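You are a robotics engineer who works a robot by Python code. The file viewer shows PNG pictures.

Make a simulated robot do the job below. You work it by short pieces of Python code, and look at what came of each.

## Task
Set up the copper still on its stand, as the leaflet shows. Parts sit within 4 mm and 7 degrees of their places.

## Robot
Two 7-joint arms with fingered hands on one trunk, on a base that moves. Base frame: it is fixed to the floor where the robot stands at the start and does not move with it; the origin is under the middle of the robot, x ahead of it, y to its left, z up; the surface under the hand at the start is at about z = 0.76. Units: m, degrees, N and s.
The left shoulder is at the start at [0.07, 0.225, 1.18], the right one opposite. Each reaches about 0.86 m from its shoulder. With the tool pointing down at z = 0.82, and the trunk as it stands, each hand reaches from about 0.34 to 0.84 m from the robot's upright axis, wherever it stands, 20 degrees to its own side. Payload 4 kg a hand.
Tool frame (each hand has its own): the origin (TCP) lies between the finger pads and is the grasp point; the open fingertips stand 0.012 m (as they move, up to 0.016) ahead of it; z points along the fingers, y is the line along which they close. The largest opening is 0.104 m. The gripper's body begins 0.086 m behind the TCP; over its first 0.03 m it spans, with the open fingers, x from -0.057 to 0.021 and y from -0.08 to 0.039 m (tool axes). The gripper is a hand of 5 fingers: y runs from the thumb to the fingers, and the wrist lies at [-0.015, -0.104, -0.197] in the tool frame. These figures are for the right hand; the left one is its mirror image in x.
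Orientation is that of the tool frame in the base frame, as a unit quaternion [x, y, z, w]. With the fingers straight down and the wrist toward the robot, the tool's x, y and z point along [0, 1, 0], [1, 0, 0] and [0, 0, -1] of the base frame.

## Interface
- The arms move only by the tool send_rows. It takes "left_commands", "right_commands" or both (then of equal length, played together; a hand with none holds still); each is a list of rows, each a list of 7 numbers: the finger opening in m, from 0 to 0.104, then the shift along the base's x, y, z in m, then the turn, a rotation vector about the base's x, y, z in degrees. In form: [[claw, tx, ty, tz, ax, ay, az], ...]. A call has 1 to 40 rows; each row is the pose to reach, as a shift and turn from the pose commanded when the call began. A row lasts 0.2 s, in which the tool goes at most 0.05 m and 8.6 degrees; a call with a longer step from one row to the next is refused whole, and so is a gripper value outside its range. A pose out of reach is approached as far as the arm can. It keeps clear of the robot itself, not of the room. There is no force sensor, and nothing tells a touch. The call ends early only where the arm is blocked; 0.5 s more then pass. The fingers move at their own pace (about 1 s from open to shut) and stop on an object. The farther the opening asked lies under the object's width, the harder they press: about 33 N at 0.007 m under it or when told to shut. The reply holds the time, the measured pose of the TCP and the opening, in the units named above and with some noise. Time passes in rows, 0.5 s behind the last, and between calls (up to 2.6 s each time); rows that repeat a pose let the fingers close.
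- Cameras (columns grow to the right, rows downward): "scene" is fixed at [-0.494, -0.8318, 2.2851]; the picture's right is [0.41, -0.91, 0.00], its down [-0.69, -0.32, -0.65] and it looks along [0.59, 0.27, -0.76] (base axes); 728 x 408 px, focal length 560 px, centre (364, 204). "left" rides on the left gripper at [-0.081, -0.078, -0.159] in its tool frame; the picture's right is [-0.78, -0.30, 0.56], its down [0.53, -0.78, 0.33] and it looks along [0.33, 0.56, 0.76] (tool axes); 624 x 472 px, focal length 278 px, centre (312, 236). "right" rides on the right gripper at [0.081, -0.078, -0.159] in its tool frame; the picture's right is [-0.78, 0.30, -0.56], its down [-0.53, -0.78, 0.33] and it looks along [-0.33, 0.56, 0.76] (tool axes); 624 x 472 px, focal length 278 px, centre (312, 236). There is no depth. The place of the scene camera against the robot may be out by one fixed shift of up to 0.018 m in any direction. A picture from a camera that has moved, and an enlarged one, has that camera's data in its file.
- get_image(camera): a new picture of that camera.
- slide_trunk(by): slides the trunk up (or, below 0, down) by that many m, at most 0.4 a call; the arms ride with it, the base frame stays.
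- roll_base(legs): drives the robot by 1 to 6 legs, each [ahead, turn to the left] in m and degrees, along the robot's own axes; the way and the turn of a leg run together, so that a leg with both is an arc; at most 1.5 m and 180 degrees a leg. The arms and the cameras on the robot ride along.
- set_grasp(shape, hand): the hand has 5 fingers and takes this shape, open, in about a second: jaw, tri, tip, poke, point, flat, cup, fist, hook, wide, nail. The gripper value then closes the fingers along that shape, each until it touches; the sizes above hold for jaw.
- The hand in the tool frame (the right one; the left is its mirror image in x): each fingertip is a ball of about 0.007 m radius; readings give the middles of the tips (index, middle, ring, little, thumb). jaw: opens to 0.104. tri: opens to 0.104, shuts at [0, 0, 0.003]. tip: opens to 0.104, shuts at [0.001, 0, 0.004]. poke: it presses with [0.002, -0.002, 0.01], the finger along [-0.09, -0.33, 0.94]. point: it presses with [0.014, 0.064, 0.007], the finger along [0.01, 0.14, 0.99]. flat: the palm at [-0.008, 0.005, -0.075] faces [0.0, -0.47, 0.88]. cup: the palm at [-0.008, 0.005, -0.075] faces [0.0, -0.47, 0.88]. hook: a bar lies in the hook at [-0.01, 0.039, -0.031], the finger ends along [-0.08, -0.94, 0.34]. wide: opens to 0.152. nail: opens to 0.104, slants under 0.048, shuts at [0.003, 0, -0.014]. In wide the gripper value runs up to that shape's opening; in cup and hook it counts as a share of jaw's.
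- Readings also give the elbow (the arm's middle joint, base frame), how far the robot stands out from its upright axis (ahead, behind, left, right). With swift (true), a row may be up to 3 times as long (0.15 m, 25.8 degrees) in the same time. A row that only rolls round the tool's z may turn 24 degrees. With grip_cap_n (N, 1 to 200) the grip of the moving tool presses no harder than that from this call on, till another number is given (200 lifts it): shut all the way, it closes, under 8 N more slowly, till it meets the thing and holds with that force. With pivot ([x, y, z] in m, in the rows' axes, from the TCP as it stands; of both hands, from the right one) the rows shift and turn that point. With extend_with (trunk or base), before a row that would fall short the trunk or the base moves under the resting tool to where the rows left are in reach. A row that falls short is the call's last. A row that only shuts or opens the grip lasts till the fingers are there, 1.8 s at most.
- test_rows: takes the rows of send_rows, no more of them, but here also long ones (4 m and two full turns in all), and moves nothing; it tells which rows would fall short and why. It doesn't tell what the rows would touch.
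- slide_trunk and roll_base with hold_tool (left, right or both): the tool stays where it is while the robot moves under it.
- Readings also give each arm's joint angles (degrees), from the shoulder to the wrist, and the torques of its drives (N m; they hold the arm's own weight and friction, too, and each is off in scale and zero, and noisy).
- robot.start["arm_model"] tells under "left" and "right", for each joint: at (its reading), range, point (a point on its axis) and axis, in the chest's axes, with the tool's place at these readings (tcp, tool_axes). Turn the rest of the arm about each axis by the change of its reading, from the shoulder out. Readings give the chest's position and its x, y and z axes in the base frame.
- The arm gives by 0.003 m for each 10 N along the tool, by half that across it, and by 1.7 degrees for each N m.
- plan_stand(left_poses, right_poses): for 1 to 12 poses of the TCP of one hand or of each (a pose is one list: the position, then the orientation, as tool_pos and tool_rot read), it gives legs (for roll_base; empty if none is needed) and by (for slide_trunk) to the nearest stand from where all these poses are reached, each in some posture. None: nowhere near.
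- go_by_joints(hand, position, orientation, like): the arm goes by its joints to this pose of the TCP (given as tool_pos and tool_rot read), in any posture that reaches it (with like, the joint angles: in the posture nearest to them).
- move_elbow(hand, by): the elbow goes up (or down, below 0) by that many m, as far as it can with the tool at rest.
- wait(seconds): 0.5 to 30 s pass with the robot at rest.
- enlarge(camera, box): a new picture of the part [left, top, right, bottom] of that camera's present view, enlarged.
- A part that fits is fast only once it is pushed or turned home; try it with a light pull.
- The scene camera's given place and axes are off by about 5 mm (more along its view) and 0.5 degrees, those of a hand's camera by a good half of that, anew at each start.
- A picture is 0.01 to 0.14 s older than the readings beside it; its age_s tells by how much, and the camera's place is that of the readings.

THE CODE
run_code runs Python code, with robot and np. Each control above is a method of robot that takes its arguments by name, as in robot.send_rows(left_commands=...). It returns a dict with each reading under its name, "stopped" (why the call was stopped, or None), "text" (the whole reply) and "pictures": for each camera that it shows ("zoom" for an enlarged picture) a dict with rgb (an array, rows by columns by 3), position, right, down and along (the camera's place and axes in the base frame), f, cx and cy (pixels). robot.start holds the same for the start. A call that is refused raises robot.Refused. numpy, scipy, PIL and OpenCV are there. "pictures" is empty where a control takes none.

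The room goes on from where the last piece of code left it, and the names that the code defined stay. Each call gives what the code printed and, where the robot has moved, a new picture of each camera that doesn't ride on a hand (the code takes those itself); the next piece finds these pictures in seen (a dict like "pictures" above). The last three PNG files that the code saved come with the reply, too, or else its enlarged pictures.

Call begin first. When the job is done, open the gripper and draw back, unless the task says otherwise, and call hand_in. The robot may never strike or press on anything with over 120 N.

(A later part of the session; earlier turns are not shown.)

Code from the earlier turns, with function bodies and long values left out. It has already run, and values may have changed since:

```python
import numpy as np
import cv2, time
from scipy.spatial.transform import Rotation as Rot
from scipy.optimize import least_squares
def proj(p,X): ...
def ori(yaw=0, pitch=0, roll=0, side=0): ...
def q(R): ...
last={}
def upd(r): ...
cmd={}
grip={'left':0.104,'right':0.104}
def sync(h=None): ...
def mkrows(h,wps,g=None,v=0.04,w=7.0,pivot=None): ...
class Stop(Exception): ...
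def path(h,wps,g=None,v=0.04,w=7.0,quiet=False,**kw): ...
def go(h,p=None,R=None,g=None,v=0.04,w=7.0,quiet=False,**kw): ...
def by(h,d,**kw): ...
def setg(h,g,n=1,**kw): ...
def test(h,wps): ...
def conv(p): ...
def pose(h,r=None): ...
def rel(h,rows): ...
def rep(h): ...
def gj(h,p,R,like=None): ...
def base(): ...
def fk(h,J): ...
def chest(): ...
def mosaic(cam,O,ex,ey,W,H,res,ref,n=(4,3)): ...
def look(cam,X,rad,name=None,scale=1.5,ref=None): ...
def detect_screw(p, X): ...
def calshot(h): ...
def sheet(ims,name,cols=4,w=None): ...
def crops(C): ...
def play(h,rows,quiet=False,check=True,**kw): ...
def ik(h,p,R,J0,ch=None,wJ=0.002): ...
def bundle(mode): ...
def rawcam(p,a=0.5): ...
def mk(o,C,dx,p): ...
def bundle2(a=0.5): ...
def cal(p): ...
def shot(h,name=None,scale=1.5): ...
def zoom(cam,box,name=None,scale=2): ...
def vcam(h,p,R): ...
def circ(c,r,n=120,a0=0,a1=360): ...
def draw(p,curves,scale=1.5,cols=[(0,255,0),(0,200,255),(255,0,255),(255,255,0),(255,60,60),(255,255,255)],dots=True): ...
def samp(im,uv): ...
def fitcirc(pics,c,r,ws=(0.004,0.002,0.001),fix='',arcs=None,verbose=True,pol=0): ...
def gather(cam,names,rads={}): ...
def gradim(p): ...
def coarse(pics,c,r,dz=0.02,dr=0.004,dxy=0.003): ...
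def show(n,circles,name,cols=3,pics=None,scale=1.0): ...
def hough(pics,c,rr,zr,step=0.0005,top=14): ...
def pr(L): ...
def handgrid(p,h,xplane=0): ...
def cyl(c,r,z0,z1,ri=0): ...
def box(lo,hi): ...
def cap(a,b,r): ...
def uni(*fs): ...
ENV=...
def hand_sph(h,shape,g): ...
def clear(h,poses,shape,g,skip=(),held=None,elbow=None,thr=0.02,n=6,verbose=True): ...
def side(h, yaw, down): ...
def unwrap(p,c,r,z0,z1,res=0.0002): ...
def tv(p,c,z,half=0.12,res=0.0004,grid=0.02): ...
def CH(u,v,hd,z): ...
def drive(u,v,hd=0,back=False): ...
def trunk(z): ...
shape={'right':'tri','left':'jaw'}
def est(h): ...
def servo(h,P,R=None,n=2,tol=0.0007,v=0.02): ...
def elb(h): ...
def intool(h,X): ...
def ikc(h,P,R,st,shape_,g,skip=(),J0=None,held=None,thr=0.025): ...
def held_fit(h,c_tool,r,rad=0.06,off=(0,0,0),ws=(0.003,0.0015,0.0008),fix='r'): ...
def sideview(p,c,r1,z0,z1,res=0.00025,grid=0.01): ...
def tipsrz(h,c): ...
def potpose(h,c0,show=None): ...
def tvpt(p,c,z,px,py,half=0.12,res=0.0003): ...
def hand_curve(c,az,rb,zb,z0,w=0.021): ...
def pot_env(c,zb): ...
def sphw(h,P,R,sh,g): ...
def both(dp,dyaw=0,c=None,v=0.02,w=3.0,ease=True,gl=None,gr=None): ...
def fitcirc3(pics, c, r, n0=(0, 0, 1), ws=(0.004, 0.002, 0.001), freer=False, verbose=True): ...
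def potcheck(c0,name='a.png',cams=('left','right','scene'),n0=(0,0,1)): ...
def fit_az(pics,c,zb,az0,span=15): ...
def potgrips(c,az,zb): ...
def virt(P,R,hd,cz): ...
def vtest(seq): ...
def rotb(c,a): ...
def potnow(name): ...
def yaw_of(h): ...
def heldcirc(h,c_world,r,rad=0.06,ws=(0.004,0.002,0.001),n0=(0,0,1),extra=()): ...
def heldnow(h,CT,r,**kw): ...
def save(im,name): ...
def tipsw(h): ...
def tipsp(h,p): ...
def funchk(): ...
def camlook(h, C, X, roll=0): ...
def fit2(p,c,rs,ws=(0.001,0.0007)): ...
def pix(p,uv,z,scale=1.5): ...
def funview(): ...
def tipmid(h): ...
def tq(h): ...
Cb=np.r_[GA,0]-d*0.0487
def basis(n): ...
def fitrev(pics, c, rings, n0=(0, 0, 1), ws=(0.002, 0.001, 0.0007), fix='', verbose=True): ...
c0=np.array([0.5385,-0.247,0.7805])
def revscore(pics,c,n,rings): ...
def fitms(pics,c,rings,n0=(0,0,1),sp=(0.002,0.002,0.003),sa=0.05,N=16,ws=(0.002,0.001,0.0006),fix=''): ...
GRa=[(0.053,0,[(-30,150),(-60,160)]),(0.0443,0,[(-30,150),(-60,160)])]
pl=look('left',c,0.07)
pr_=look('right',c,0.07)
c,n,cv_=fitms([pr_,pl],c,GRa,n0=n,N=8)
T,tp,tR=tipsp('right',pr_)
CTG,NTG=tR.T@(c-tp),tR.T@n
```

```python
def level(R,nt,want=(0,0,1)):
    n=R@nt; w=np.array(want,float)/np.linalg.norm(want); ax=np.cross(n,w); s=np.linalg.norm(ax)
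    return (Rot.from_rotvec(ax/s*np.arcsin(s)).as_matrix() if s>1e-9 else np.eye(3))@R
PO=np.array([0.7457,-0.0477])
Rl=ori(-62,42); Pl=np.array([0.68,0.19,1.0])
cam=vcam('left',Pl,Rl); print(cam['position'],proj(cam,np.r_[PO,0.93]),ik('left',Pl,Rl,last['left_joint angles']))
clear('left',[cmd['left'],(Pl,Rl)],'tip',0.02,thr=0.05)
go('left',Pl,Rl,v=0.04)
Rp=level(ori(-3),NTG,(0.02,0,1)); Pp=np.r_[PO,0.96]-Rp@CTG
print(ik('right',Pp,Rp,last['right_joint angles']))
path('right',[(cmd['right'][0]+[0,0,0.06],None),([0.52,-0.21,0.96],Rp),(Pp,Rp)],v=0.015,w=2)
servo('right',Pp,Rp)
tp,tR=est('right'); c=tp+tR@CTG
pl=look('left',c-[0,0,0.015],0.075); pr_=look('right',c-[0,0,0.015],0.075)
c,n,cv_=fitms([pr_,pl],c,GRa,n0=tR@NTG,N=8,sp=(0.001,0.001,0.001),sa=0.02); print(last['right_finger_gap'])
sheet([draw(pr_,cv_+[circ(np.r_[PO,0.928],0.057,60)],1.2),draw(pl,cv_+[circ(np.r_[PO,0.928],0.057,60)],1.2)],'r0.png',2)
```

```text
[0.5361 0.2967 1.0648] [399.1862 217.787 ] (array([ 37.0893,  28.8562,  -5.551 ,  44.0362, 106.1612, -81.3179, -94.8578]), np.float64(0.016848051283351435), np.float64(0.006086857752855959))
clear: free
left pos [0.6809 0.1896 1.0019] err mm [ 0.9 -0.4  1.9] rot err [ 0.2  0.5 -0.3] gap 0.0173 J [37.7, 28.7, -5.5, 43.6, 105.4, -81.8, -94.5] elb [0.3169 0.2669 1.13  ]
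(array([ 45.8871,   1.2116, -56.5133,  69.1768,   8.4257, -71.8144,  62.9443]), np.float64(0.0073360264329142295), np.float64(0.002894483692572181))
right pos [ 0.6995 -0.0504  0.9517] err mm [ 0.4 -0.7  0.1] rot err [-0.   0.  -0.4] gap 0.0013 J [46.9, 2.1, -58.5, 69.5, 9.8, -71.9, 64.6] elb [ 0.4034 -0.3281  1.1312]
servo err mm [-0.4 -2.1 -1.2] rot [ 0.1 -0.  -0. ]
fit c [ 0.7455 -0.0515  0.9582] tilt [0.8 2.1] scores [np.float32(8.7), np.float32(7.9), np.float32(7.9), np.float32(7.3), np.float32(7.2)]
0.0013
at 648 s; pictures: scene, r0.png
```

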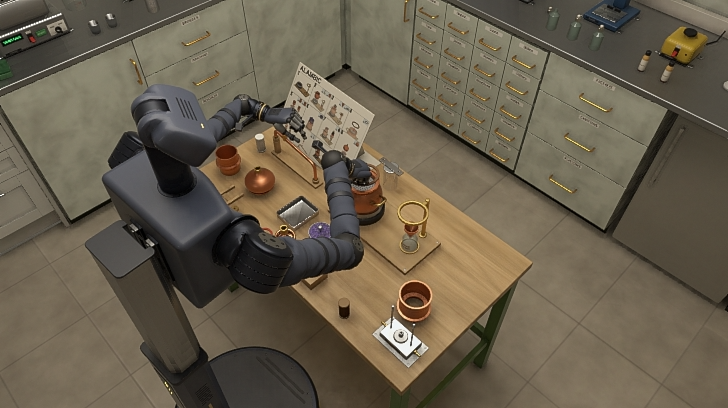

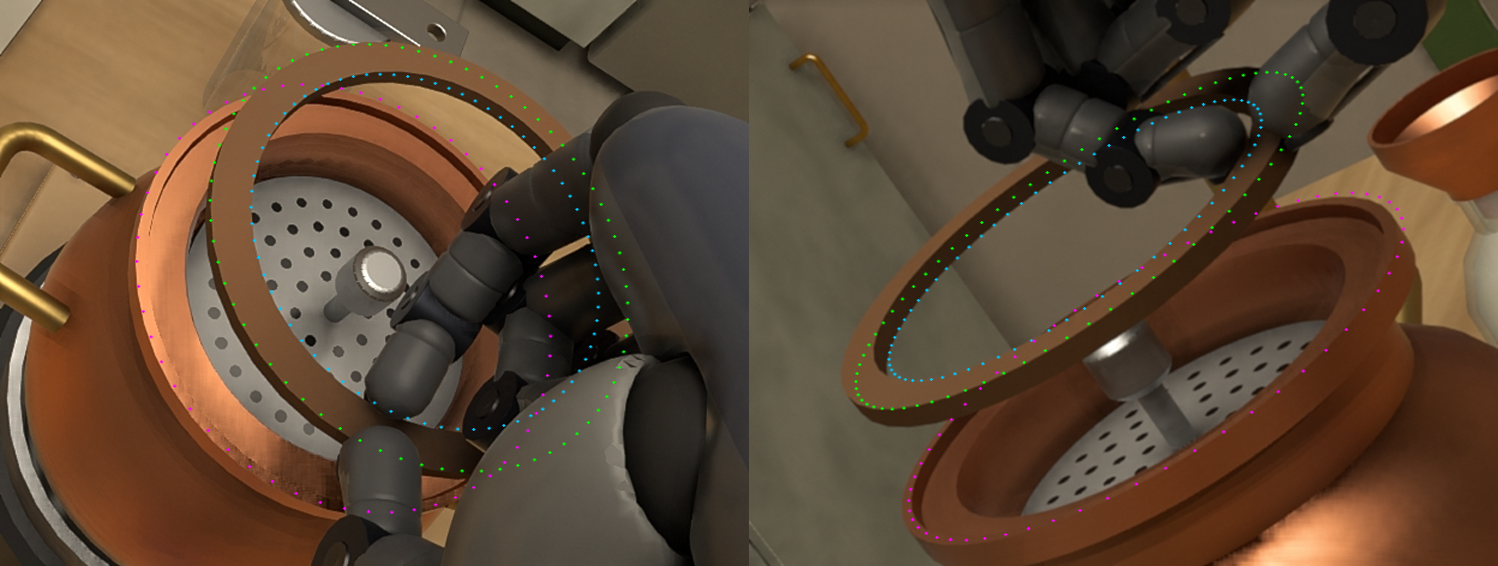

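```python
POTR=[(0.057,0.002),(0.0545,0.002),(0.0448,0)]
def gaspot(c,n):
    out=[];ims=[]
    for p,ga,pa in ((pr_,(-30,150),(20,170)),(pl,(-70,170),(-40,200))):
        cg,ng,cv1=fitms([p],c,[(0.053,0,[ga]),(0.0443,0,[ga])],n0=n,N=10,sp=(0.0015,0.0015,0.0015),sa=0.03)
        cp,_,cv2_=fitms([p],np.r_[PO,0.926],[(r,dz,[pa]) for r,dz in POTR],N=10,sp=(0.0015,0.0015,0.0015),fix='ab')
        print('   offset mm',np.round((cg-cp)*1000,1)); out.append((cg,ng,cp)); ims.append(draw(p,cv1+cv2_,1.2))
    sheet(ims,'r0.png',2); return out
o=gaspot(c,n)
```

```text
fit c [ 0.7459 -0.052   0.959 ] tilt [-1.4  4.6] scores [np.float32(11.8), np.float32(11.8), np.float32(11.8), np.float32(11.7), np.float32(10.4)]
fit c [ 0.7454 -0.0479  0.9244] tilt [0. 0.] scores [np.float32(10.0), np.float32(10.0), np.float32(10.0), np.float32(10.0), np.float32(10.0)]
   offset mm [ 0.5 -4.1 34.5]
fit c [ 0.7496 -0.0539  0.9592] tilt [-1.4  4.3] scores [np.float32(11.9), np.float32(9.4), np.float32(9.4), np.float32(9.4), np.float32(9.4)]
fit c [ 0.7453 -0.044   0.9262] tilt [0. 0.] scores [np.float32(7.5), np.float32(7.5), np.float32(7.5), np.float32(7.5), np.float32(7.4)]
   offset mm [ 4.3 -9.9 33. ]
at 648 s; pictures: r0.png
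```

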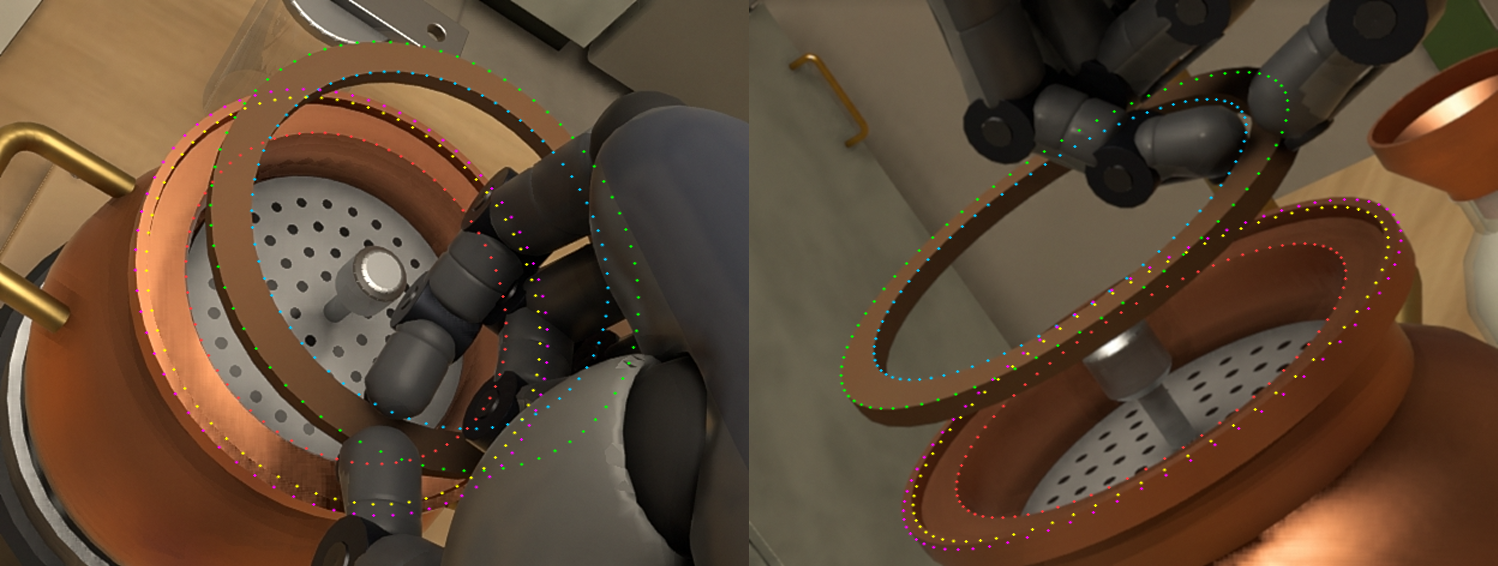

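```python
def movehold(h,c,n,ct,want=(0,0,1),v=0.004,w=1.0):
    # move so that held point c (world), normal n go to ct, want ; relative to commanded pose
    Q=level(np.eye(3),n,want); tp,tR=est(h)
    dP=(np.array(ct)+Q@(tp-c))-tp
    go(h,cmd[h][0]+dP,Q@cmd[h][1],v=v,w=w,quiet=True); upd(robot.wait(seconds=0.5))
cg,ng,cp=o[0]
movehold('right',cg,ng,cp+[0,0,0.011],(0.015,0,1))
c=cp+[0,0,0.011]
pl=look('left',c,0.07); pr_=look('right',c,0.07); print(last['right_finger_gap'])
o=gaspot(c,np.array([0.015,0,1]))
```

```text
0.0013
fit c [ 0.7447 -0.046   0.9359] tilt [ 0.8 -0.1] scores [np.float32(11.9), np.float32(11.9), np.float32(11.9), np.float32(11.9), np.float32(11.9)]
fit c [ 0.7439 -0.0462  0.9264] tilt [0. 0.] scores [np.float32(7.9), np.float32(7.9), np.float32(7.8), np.float32(7.8), np.float32(7.8)]
   offset mm [0.8 0.2 9.5]
fit c [ 0.7461 -0.0458  0.9375] tilt [ 1.2 -0.6] scores [np.float32(12.0), np.float32(12.0), np.float32(8.7), np.float32(8.7), np.float32(7.7)]
fit c [ 0.7468 -0.0463  0.9261] tilt [0. 0.] scores [np.float32(7.1), np.float32(7.0), np.float32(6.8), np.float32(6.8), np.float32(6.7)]
   offset mm [-0.6  0.6 11.4]
at 650 s; pictures: scene, r0.png
```

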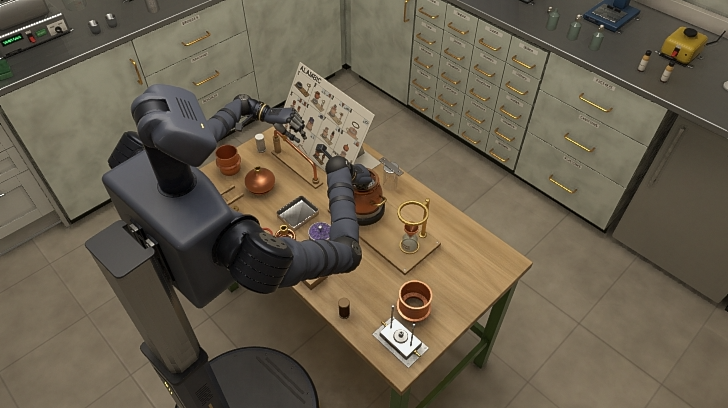

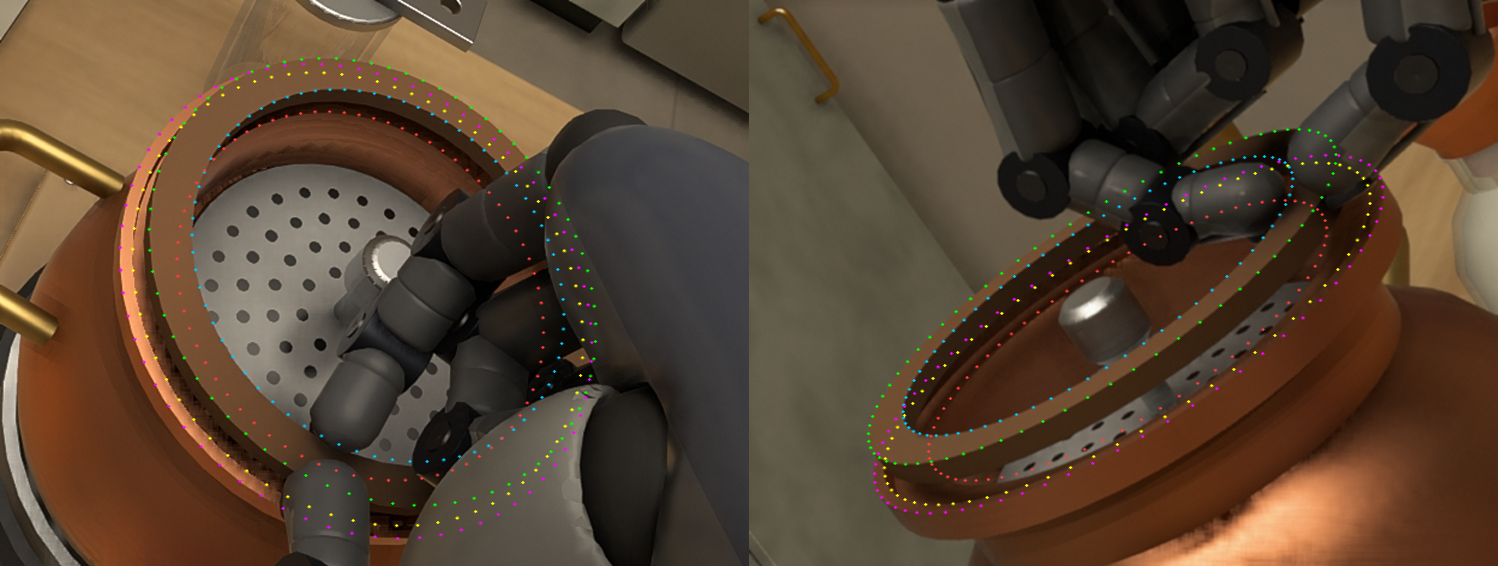

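```python
by('right',[0,0,-0.0055],v=0.0015,quiet=True); upd(robot.wait(seconds=0.5))
pl=look('left',c,0.07,'l0.png',1.2)
setg('right',0.012,n=4,quiet=True); print(last['right_finger_gap'])
by('right',[0,0,0.012],v=0.003,quiet=True)
by('right',[-0.0,0,0.04],v=0.012,quiet=True)
pl=look('left',np.r_[PO,0.93],0.07); pr_=look('right',np.r_[PO,0.93],0.07)
o=gaspot(np.r_[PO,0.93],np.array([0,0,1.]))
```

```text
0.0124
fit c [ 0.7428 -0.0461  0.9331] tilt [1.3 0.2] scores [np.float32(11.4), np.float32(11.4), np.float32(11.4), np.float32(11.4), np.float32(11.4)]
fit c [ 0.7488 -0.0475  0.9189] tilt [0. 0.] scores [np.float32(10.8), np.float32(10.8), np.float32(10.4), np.float32(10.4), np.float32(10.4)]
   offset mm [-6.1  1.4 14.2]
fit c [ 0.7465 -0.0447  0.9305] tilt [-0.1  0. ] scores [np.float32(12.0), np.float32(12.0), np.float32(12.0), np.float32(12.0), np.float32(12.0)]
fit c [ 0.746  -0.0451  0.9268] tilt [0. 0.] scores [np.float32(8.2), np.float32(8.2), np.float32(7.7), np.float32(7.7), np.float32(7.7)]
   offset mm [0.5 0.4 3.7]
at 656 s; pictures: scene, l0.png, r0.png
```

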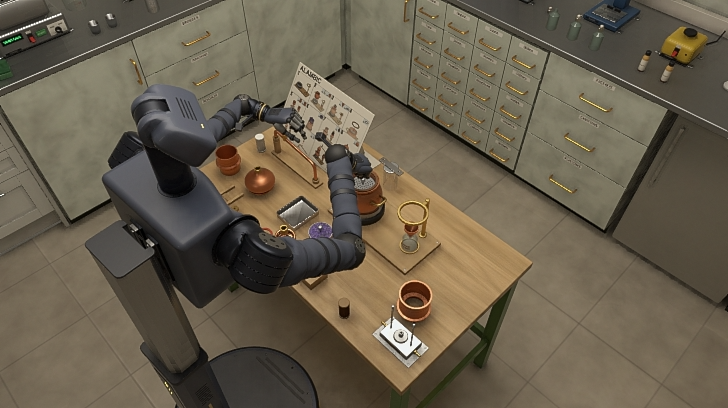

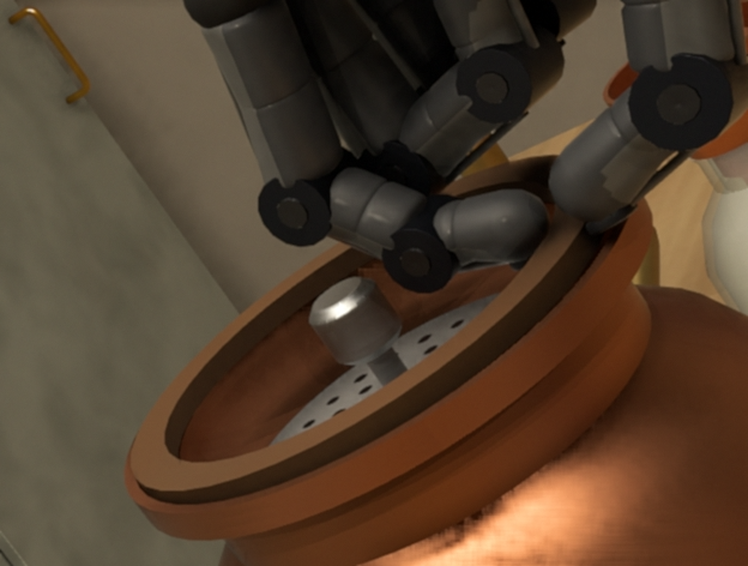

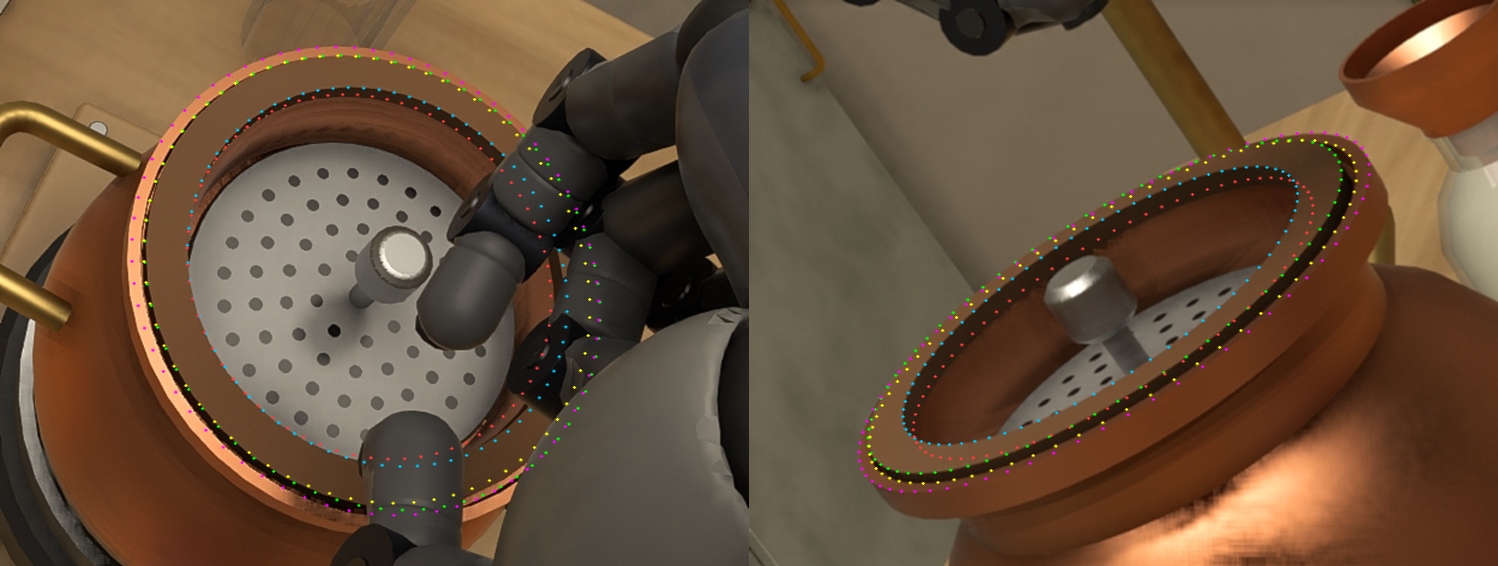

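```python
del ENV['gask']; ENV['gask']=cyl(PO,0.053,0.926,0.930,0.044)
CO=np.array([0.585,-0.4385])
path('right',[([0.66,-0.08,1.04],ori(0)),([0.60,-0.30,1.04],ori(0)),(np.r_[CO,0.97],ori(0))],v=0.04)
upd(robot.set_grasp(shape='tri',hand='right')); grip['right']=0.104; shape['right']='tri'
print(last['right_fingertips'],last['right_finger_gap'])
pa=look('right',np.r_[CO,0.81],0.08,'r0.png')
go('left',[0.60,-0.12,1.03],ori(-75,45),v=0.04)
pl=look('left',np.r_[CO,0.81],0.07)
save(sideview(pl,CO,0.07,0.73,0.88,res=0.00015,grid=0.005),'l0.png')
```

```text
right pos [ 0.5862 -0.4381  0.9706] err mm [1.2 0.4 0.6] rot err [ 0.2  0.1 -0.3] gap 0.0124 J [18.8, 65.2, -39.0, 113.3, 33.4, -57.3, 50.7] elb [ 0.239  -0.6441  1.2132]
[[0.0078, 0.0585, 0.0029], [-0.0082, 0.054, 0.0049], [-0.0254, -0.0069, -0.0551], [-0.0364, -0.0084, -0.0624], [0.0011, -0.0574, 0.0021]] 0.0994
left pos [ 0.5976 -0.1181  1.029 ] err mm [-2.4  1.9 -1. ] rot err [ 0.5  0.2 -0.2] gap 0.0173 J [21.0, 12.1, -20.2, 85.6, 92.4, -62.5, -72.3] elb [0.2598 0.1695 1.0542]
elev 30.845113589212733
at 663 s; pictures: scene, r0.png, l0.png
```

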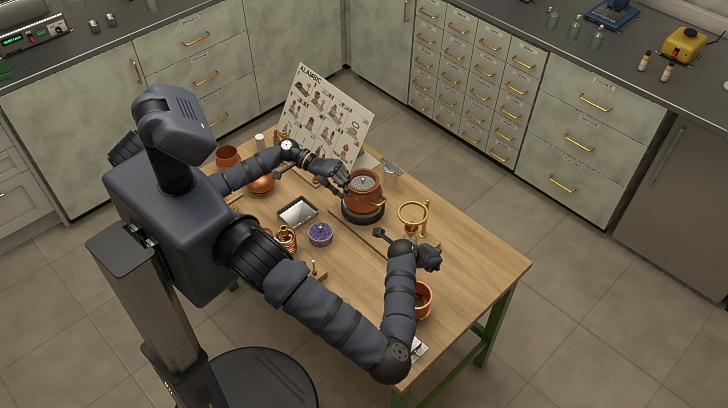

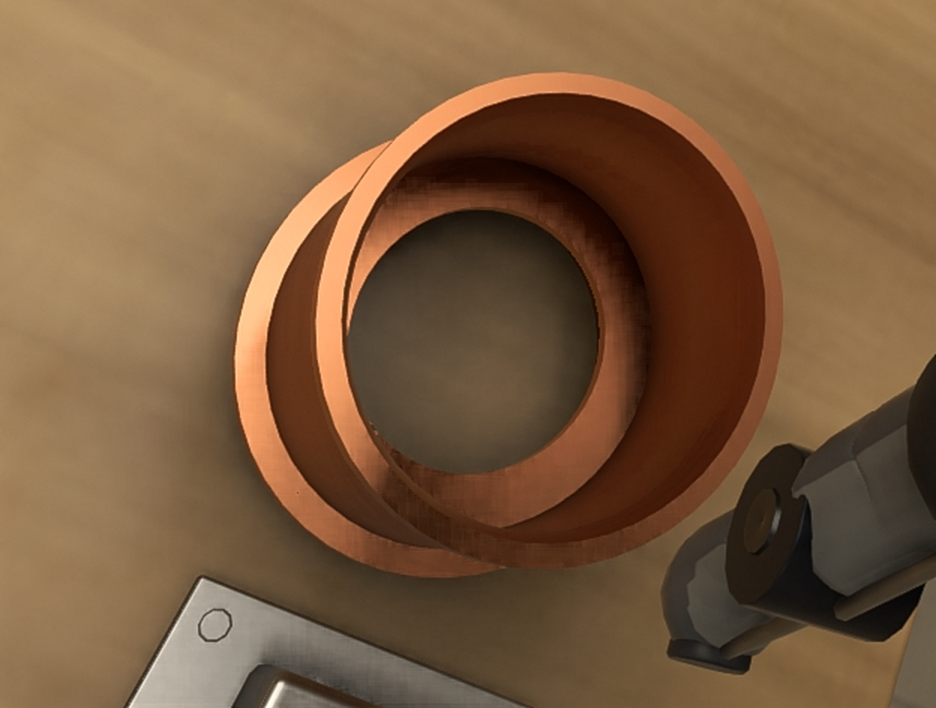

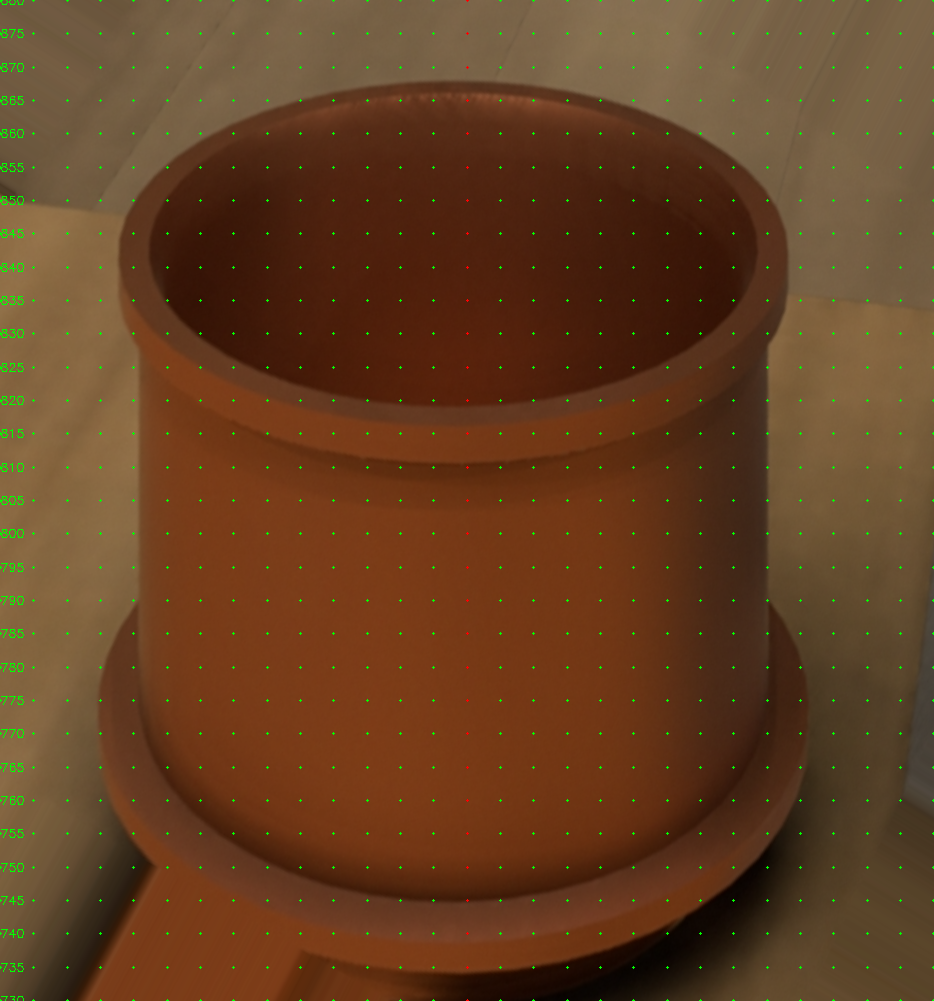

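```python
upd(robot.set_grasp(shape='wide',hand='right')); grip['right']=0.152; shape['right']='wide'
for g in (0.116,0.088):
    setg('right',g,n=3,grip_cap_n=15,quiet=True); print(g,last['right_finger_gap'],last['right_fingertips'])
setg('right',0.116,n=2,quiet=True)
CR=[(0.050,0),(0.0455,0)]
c,n,cv_=fitms([pa,pl],np.r_[CO,0.845],CR,fix='ab',N=8)
c,n,cv_=fitms([pa],np.r_[CO,0.845],CR,fix='ab',N=8)
for r in (0.05,0.0455): fitcirc([pa],np.r_[c[:2],0.845],r,ws=(0.001,0.0007),fix='z')
for yaw in (0,15,30):
    for z,P in ((1.35,np.r_[CO,0.838]),(1.35,np.r_[PO,1.03]),(1.43,np.r_[PO,1.03])):
        ikc('right',P,ori(yaw),(0.073,-0.132,3.5,z),'wide',0.116,skip=('col',),J0=last['right_joint angles'])
```

```text
0.116 0.1179 [[0.0068, 0.064, -0.0007], [-0.0112, 0.0651, 0.0009], [-0.0286, 0.0657, -0.0025], [-0.0426, 0.0628, -0.0225], [0.0006, -0.0649, -0.0026]]
0.088 0.0884 [[0.0058, 0.0506, 0.0042], [-0.0112, 0.0499, 0.0038], [-0.0271, 0.0522, 0.0003], [-0.0431, 0.0513, -0.016], [-0.0004, -0.0507, 0.0026]]
fit c [ 0.5853 -0.4377  0.8447] tilt [0. 0.] scores [np.float32(8.8), np.float32(8.8), np.float32(8.8), np.float32(8.7), np.float32(8.3)]
fit c [ 0.5854 -0.4379  0.8439] tilt [0. 0.] scores [np.float32(11.8), np.float32(11.8), np.float32(11.8), np.float32(11.8), np.float32(11.8)]
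circle [ 0.5851 -0.4376  0.845 ] r 0.0499 med|e| 0.04 inl 1.00
circle [ 0.5851 -0.4376  0.845 ] r 0.0453 med|e| 0.04 inl 1.00
  J [ 13.  53. -43.  95.  20. -43.  51.] e 0.0 0.0 elb [ 0.2326 -0.6026  1.1483] clear: filt 4mm @0.00 [  1 -69 -33]
  J [ 59.  -3. -57.  59.  16. -76.  54.] e 0.0 0.0 elb [ 0.442  -0.2985  1.1925] clear: free
  J [ 55.  -6. -58.  48.  12. -65.  55.] e 0.0 0.0 elb [ 0.4246 -0.2843  1.2492] clear: free
  J [ 18.  57. -50.  92.  35. -32.  31.] e 0.0 0.0 elb [ 0.2435 -0.6157  1.1706] clear: filt 6mm @0.00 [  1 -69 -33]
  J [ 59.   0. -57.  61.  25. -70.  38.] e 0.0 0.0 elb [ 0.4441 -0.3201  1.1905] clear: free
  J [ 54.  -2. -58.  51.  21. -59.  38.] e 0.0 0.0 elb [ 0.427  -0.3061  1.2459] clear: free
  J [ 21.  58. -53.  87.  61. -27.  -3.] e 0.0 0.0 elb [ 0.2521 -0.6186  1.1795] clear: filt 12mm @0.00 [  1 -69 -33]
  J [ 60.   3. -56.  60.  35. -64.  20.] e 0.0 0.0 elb [ 0.4467 -0.3336  1.1932] clear: free
  J [ 55.  -0. -57.  51.  33. -53.  18.] e 0.0 0.0 elb [ 0.4308 -0.3185  1.2489] clear: free
at 668 s; pictures: scene
```

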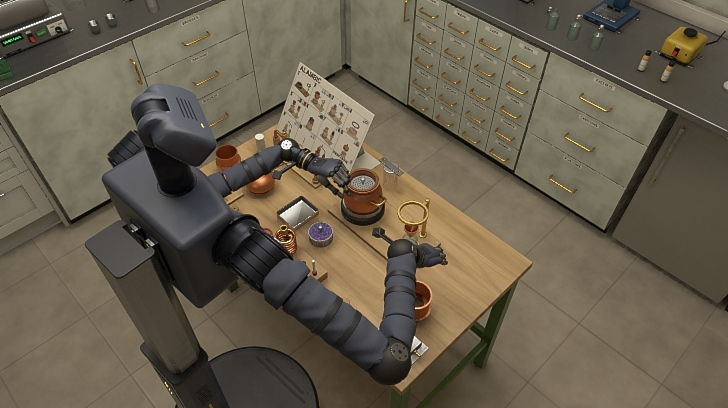

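```python
CO=np.array([0.5852,-0.4377])
for yaw in (-25,-40,-55):
    ikc('right',np.r_[CO,0.838],ori(yaw),(0.073,-0.132,3.5,1.35),'wide',0.116,skip=('col',),J0=last['right_joint angles'],thr=0.04)
pl=shot('left','l0.png')
pr_=shot('right','r0.png')
```

```text
J [ 12.  46. -41.  96.   7. -63.  74.] e 0.0 0.0 elb [ 0.2357 -0.574   1.1183] clear: filt 14mm @0.00 [  1 -69 -33]
  J [ 14.  41. -41.  95.   3. -74.  86.] e 0.0 0.0 elb [ 0.2465 -0.5542  1.1046] clear: filt 31mm @0.00 [  1 -69 -33]
  J [ 17.  37. -41.  91.   2. -85.  96.] e 0.0 0.0 elb [ 0.261  -0.5327  1.0937] clear: filt 39mm @0.00 [  0 -65  -2]
at 668 s; pictures: l0.png, r0.png
```

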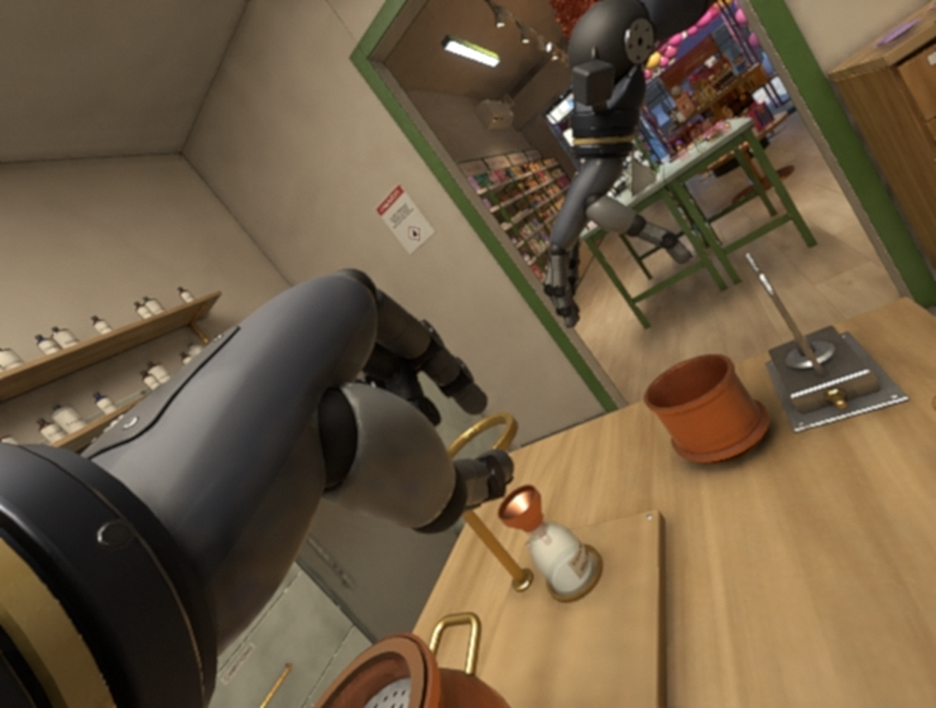

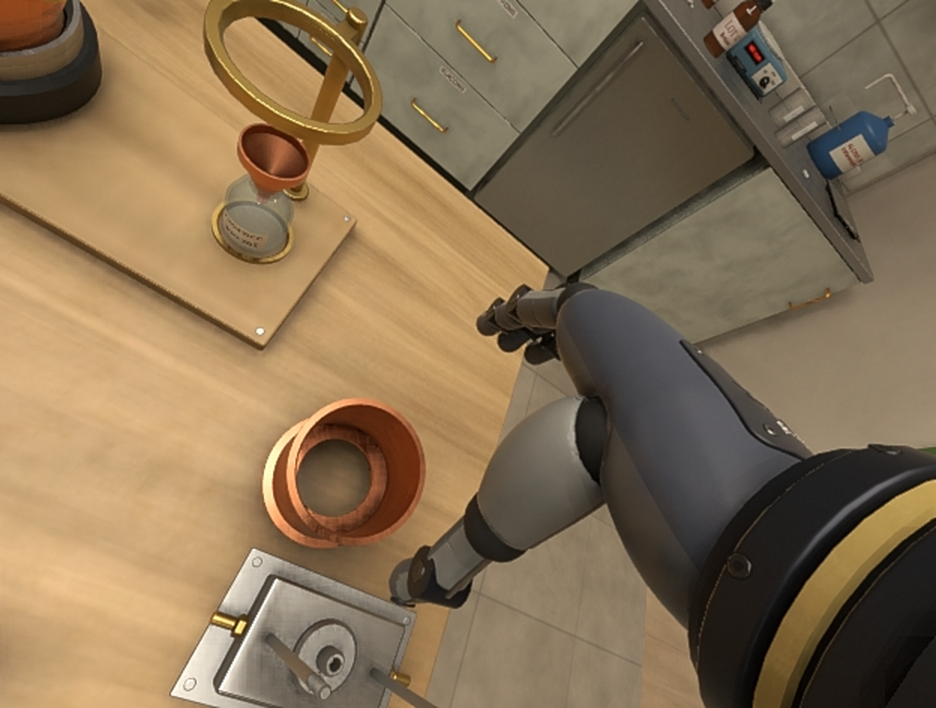

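```python
Rc=ori(-35); Pc=np.r_[CO,0.8365]+Rc[:,0]*0.005
go('right',Pc+[0,0,0.09],Rc,v=0.03,w=5,quiet=True)
go('right',Pc+[0,0,0.03],Rc,v=0.015,quiet=True); servo('right',Pc+[0,0,0.03],Rc)
def colfit(h='right',c0=None,arc=(0,360),n0=(0,0,1),fix='ab',name='r0.png',rings=None,rad=0.075,**kw):
    p=look(h,c0,rad); T,tp,tR=tipsp(h,p)
    c,n,cv_=fitms([p],c0,[(r,dz,[arc]) for r,dz in (rings or CR)],n0=n0,fix=fix,N=8,**kw)
    print(' in tool',tR.T@(c-tp),tR.T@n,'tips r,dz',[(round(np.linalg.norm((t-c)-n*((t-c)@n))*1000,1),round((t-c)@n*1000,1)) for t in T])
    save(draw(p,cv_+[t for t in T]),name); return c,n,tp,tR
c,n,tp,tR=colfit(c0=np.r_[CO,0.845],arc=(-40,170))
```

```text
servo err mm [ 0.6 -0.4  0.1] rot [ 0.1 -0.   0.1]
fit c [ 0.5859 -0.4382  0.8444] tilt [0. 0.] scores [np.float32(11.4), np.float32(11.4), np.float32(11.4), np.float32(11.4), np.float32(9.9)]
 in tool [-0.0051  0.0002  0.0223] [ 0.0016 -0.0008 -1.    ] tips r,dz [(np.float64(65.8), np.float64(23.0)), (np.float64(65.4), np.float64(20.8)), (np.float64(69.5), np.float64(25.0)), (np.float64(73.3), np.float64(45.2)), (np.float64(65.7), np.float64(25.3))]
at 673 s; pictures: scene, r0.png
```

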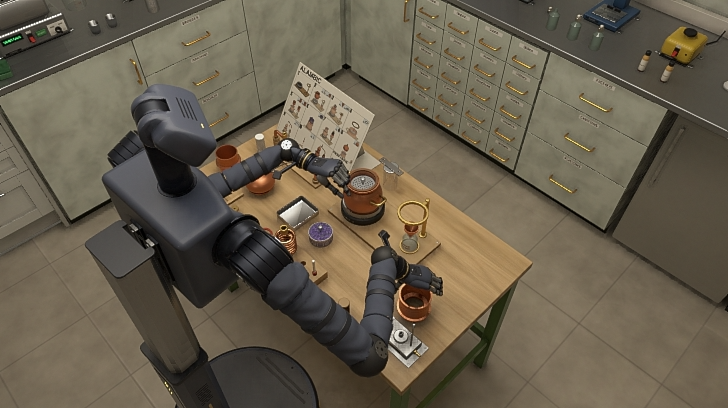

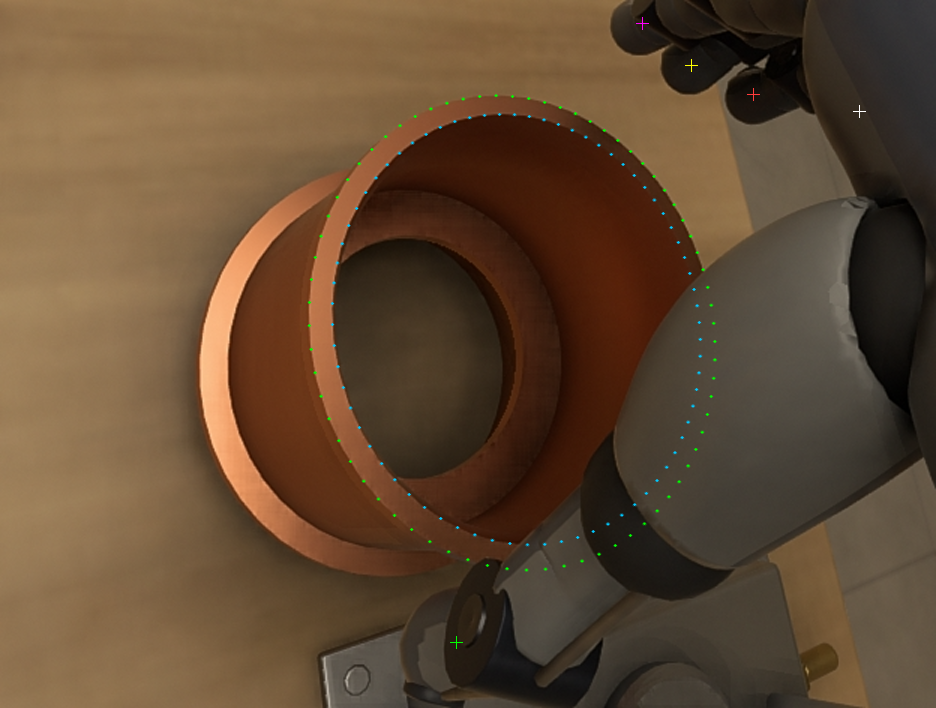

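```python
by('right',[0,0,-0.0305],v=0.008,quiet=True)
setg('right',0.104,n=2,quiet=True)
c,n,tp,tR=colfit(c0=np.r_[CO,0.845],arc=(-40,170))
for g in (0.096,0.088,0.076):
    setg('right',g,n=3,grip_cap_n=15,quiet=True); print(g,last['right_finger_gap'])
upd(robot.wait(seconds=0.6))
c,n,tp,tR=colfit(c0=np.r_[CO,0.845],arc=(-40,170),fix='')
pl=look('left',np.r_[CO,0.83],0.08)
save(sideview(pl,CO,0.085,0.74,0.90,res=0.00018,grid=0.005),'l0.png')
```

```text
fit c [ 0.5831 -0.438   0.8444] tilt [0. 0.] scores [np.float32(10.4), np.float32(10.4), np.float32(10.3), np.float32(10.3), np.float32(10.3)]
 in tool [-0.0052 -0.0036 -0.0077] [ 0.0018  0.0013 -1.    ] tips r,dz [(np.float64(62.7), np.float64(-10.3)), (np.float64(61.8), np.float64(-12.0)), (np.float64(67.4), np.float64(-7.0)), (np.float64(72.4), np.float64(12.8)), (np.float64(55.0), np.float64(-10.2))]
0.096 0.0983
0.088 0.0978
0.076 0.0982
fit c [ 0.5849 -0.4384  0.8439] tilt [-0.   0.2] scores [np.float32(10.4), np.float32(10.4), np.float32(10.2), np.float32(9.8), np.float32(9.6)]
 in tool [-0.0052 -0.0011 -0.0076] [ 0.0033 -0.0058 -1.    ] tips r,dz [(np.float64(54.1), np.float64(-11.7)), (np.float64(54.1), np.float64(-12.2)), (np.float64(54.3), np.float64(-8.2)), (np.float64(61.7), np.float64(6.4)), (np.float64(55.9), np.float64(-9.5))]
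elev 29.538781308139512
at 679 s; pictures: scene, r0.png, l0.png
```

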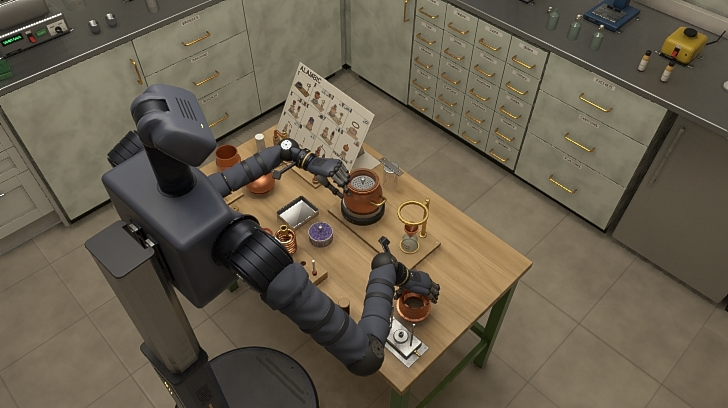

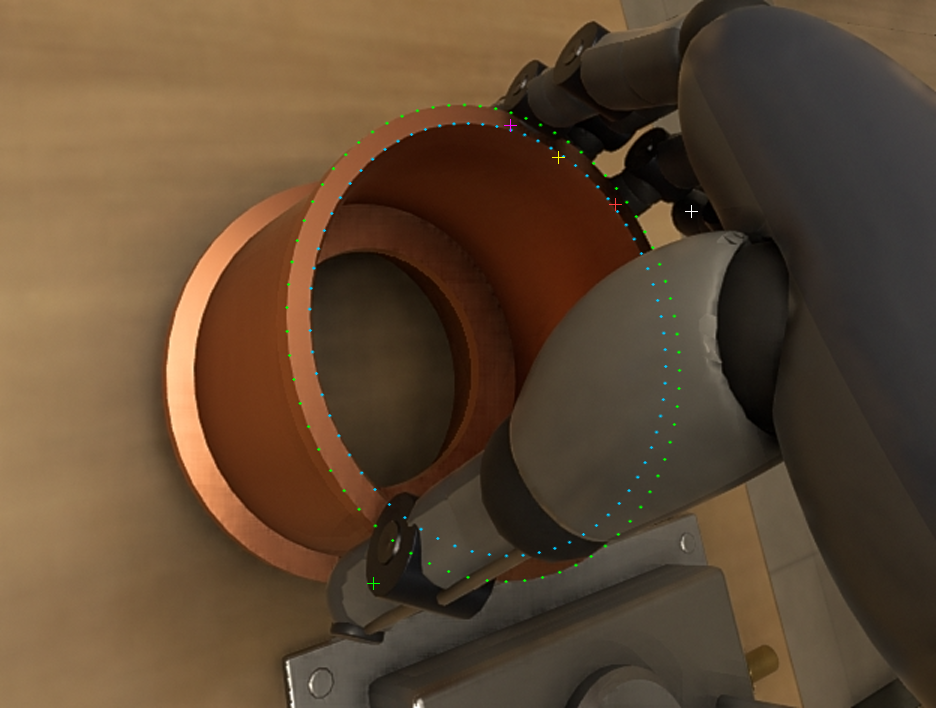

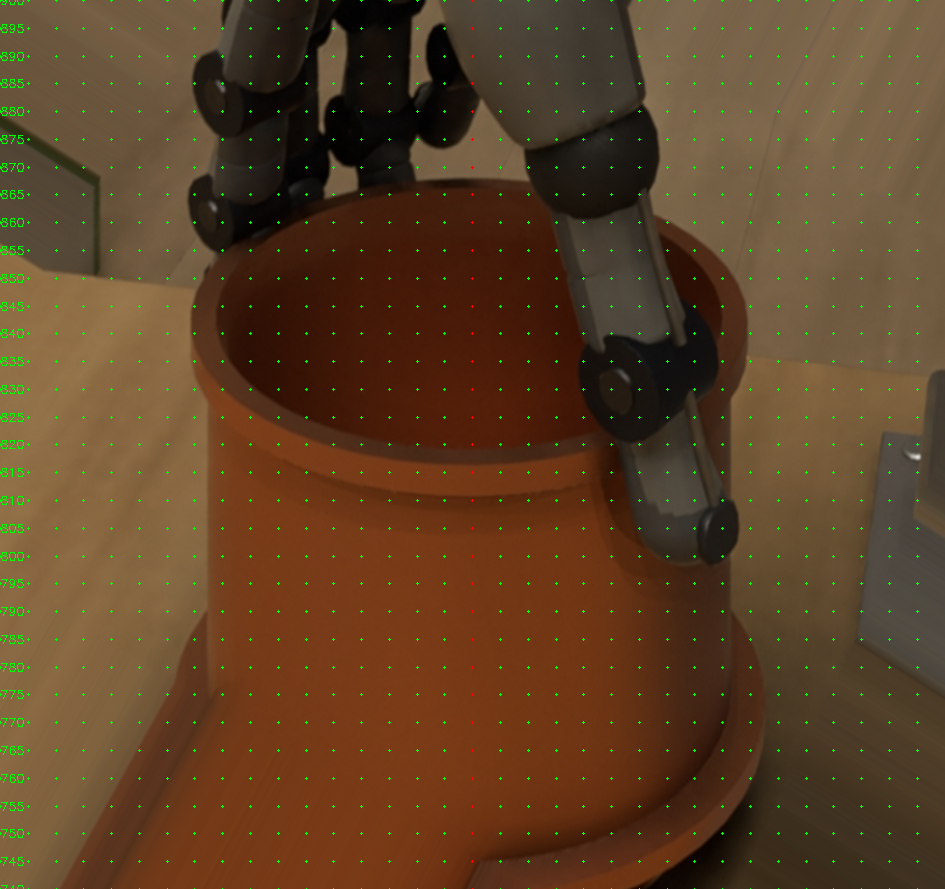

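```python
CTC=tR.T@(c-tp); NTC=tR.T@n
def colnow(h='right',arc=(-40,170),**kw):
    tp,tR=est(h); return colfit(h,tp+tR@CTC,arc,n0=tR@NTC,fix='',**kw)
by('right',[0,0,0.015],v=0.003,quiet=True)
c,n,tp,tR=colnow(); print(last['right_finger_gap'],tq('right'))
upd(robot.wait(seconds=2))
c,n,tp,tR=colnow(); print(last['right_finger_gap'])
pl=look('left',np.r_[CO,0.82],0.09)
save(sideview(pl,CO,0.085,0.73,0.90,res=0.00018,grid=0.005),'l0.png')
```

```text
fit c [ 0.5844 -0.4365  0.8575] tilt [-0.8 -0.2] scores [np.float32(10.4), np.float32(10.4), np.float32(10.3), np.float32(10.3), np.float32(9.9)]
 in tool [-0.0051 -0.001  -0.0071] [-0.011  -0.0091 -0.9999] tips r,dz [(np.float64(54.0), np.float64(-11.5)), (np.float64(54.0), np.float64(-11.7)), (np.float64(54.0), np.float64(-8.2)), (np.float64(61.7), np.float64(7.3)), (np.float64(55.9), np.float64(-8.8))]
0.0934 [ 8.66  5.36  6.34  3.53 -0.72  0.16  0.01]
fit c [ 0.5843 -0.4368  0.8578] tilt [-0.6 -0.2] scores [np.float32(10.3), np.float32(10.2), np.float32(10.2), np.float32(9.8), np.float32(9.8)]
 in tool [-0.0052 -0.0013 -0.0074] [-0.0085 -0.0079 -0.9999] tips r,dz [(np.float64(54.3), np.float64(-11.7)), (np.float64(54.3), np.float64(-11.9)), (np.float64(54.2), np.float64(-8.5)), (np.float64(61.9), np.float64(7.0)), (np.float64(57.5), np.float64(-8.4))]
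0.0941
elev 30.0014810606629
at 682 s; pictures: scene, r0.png, l0.png
```

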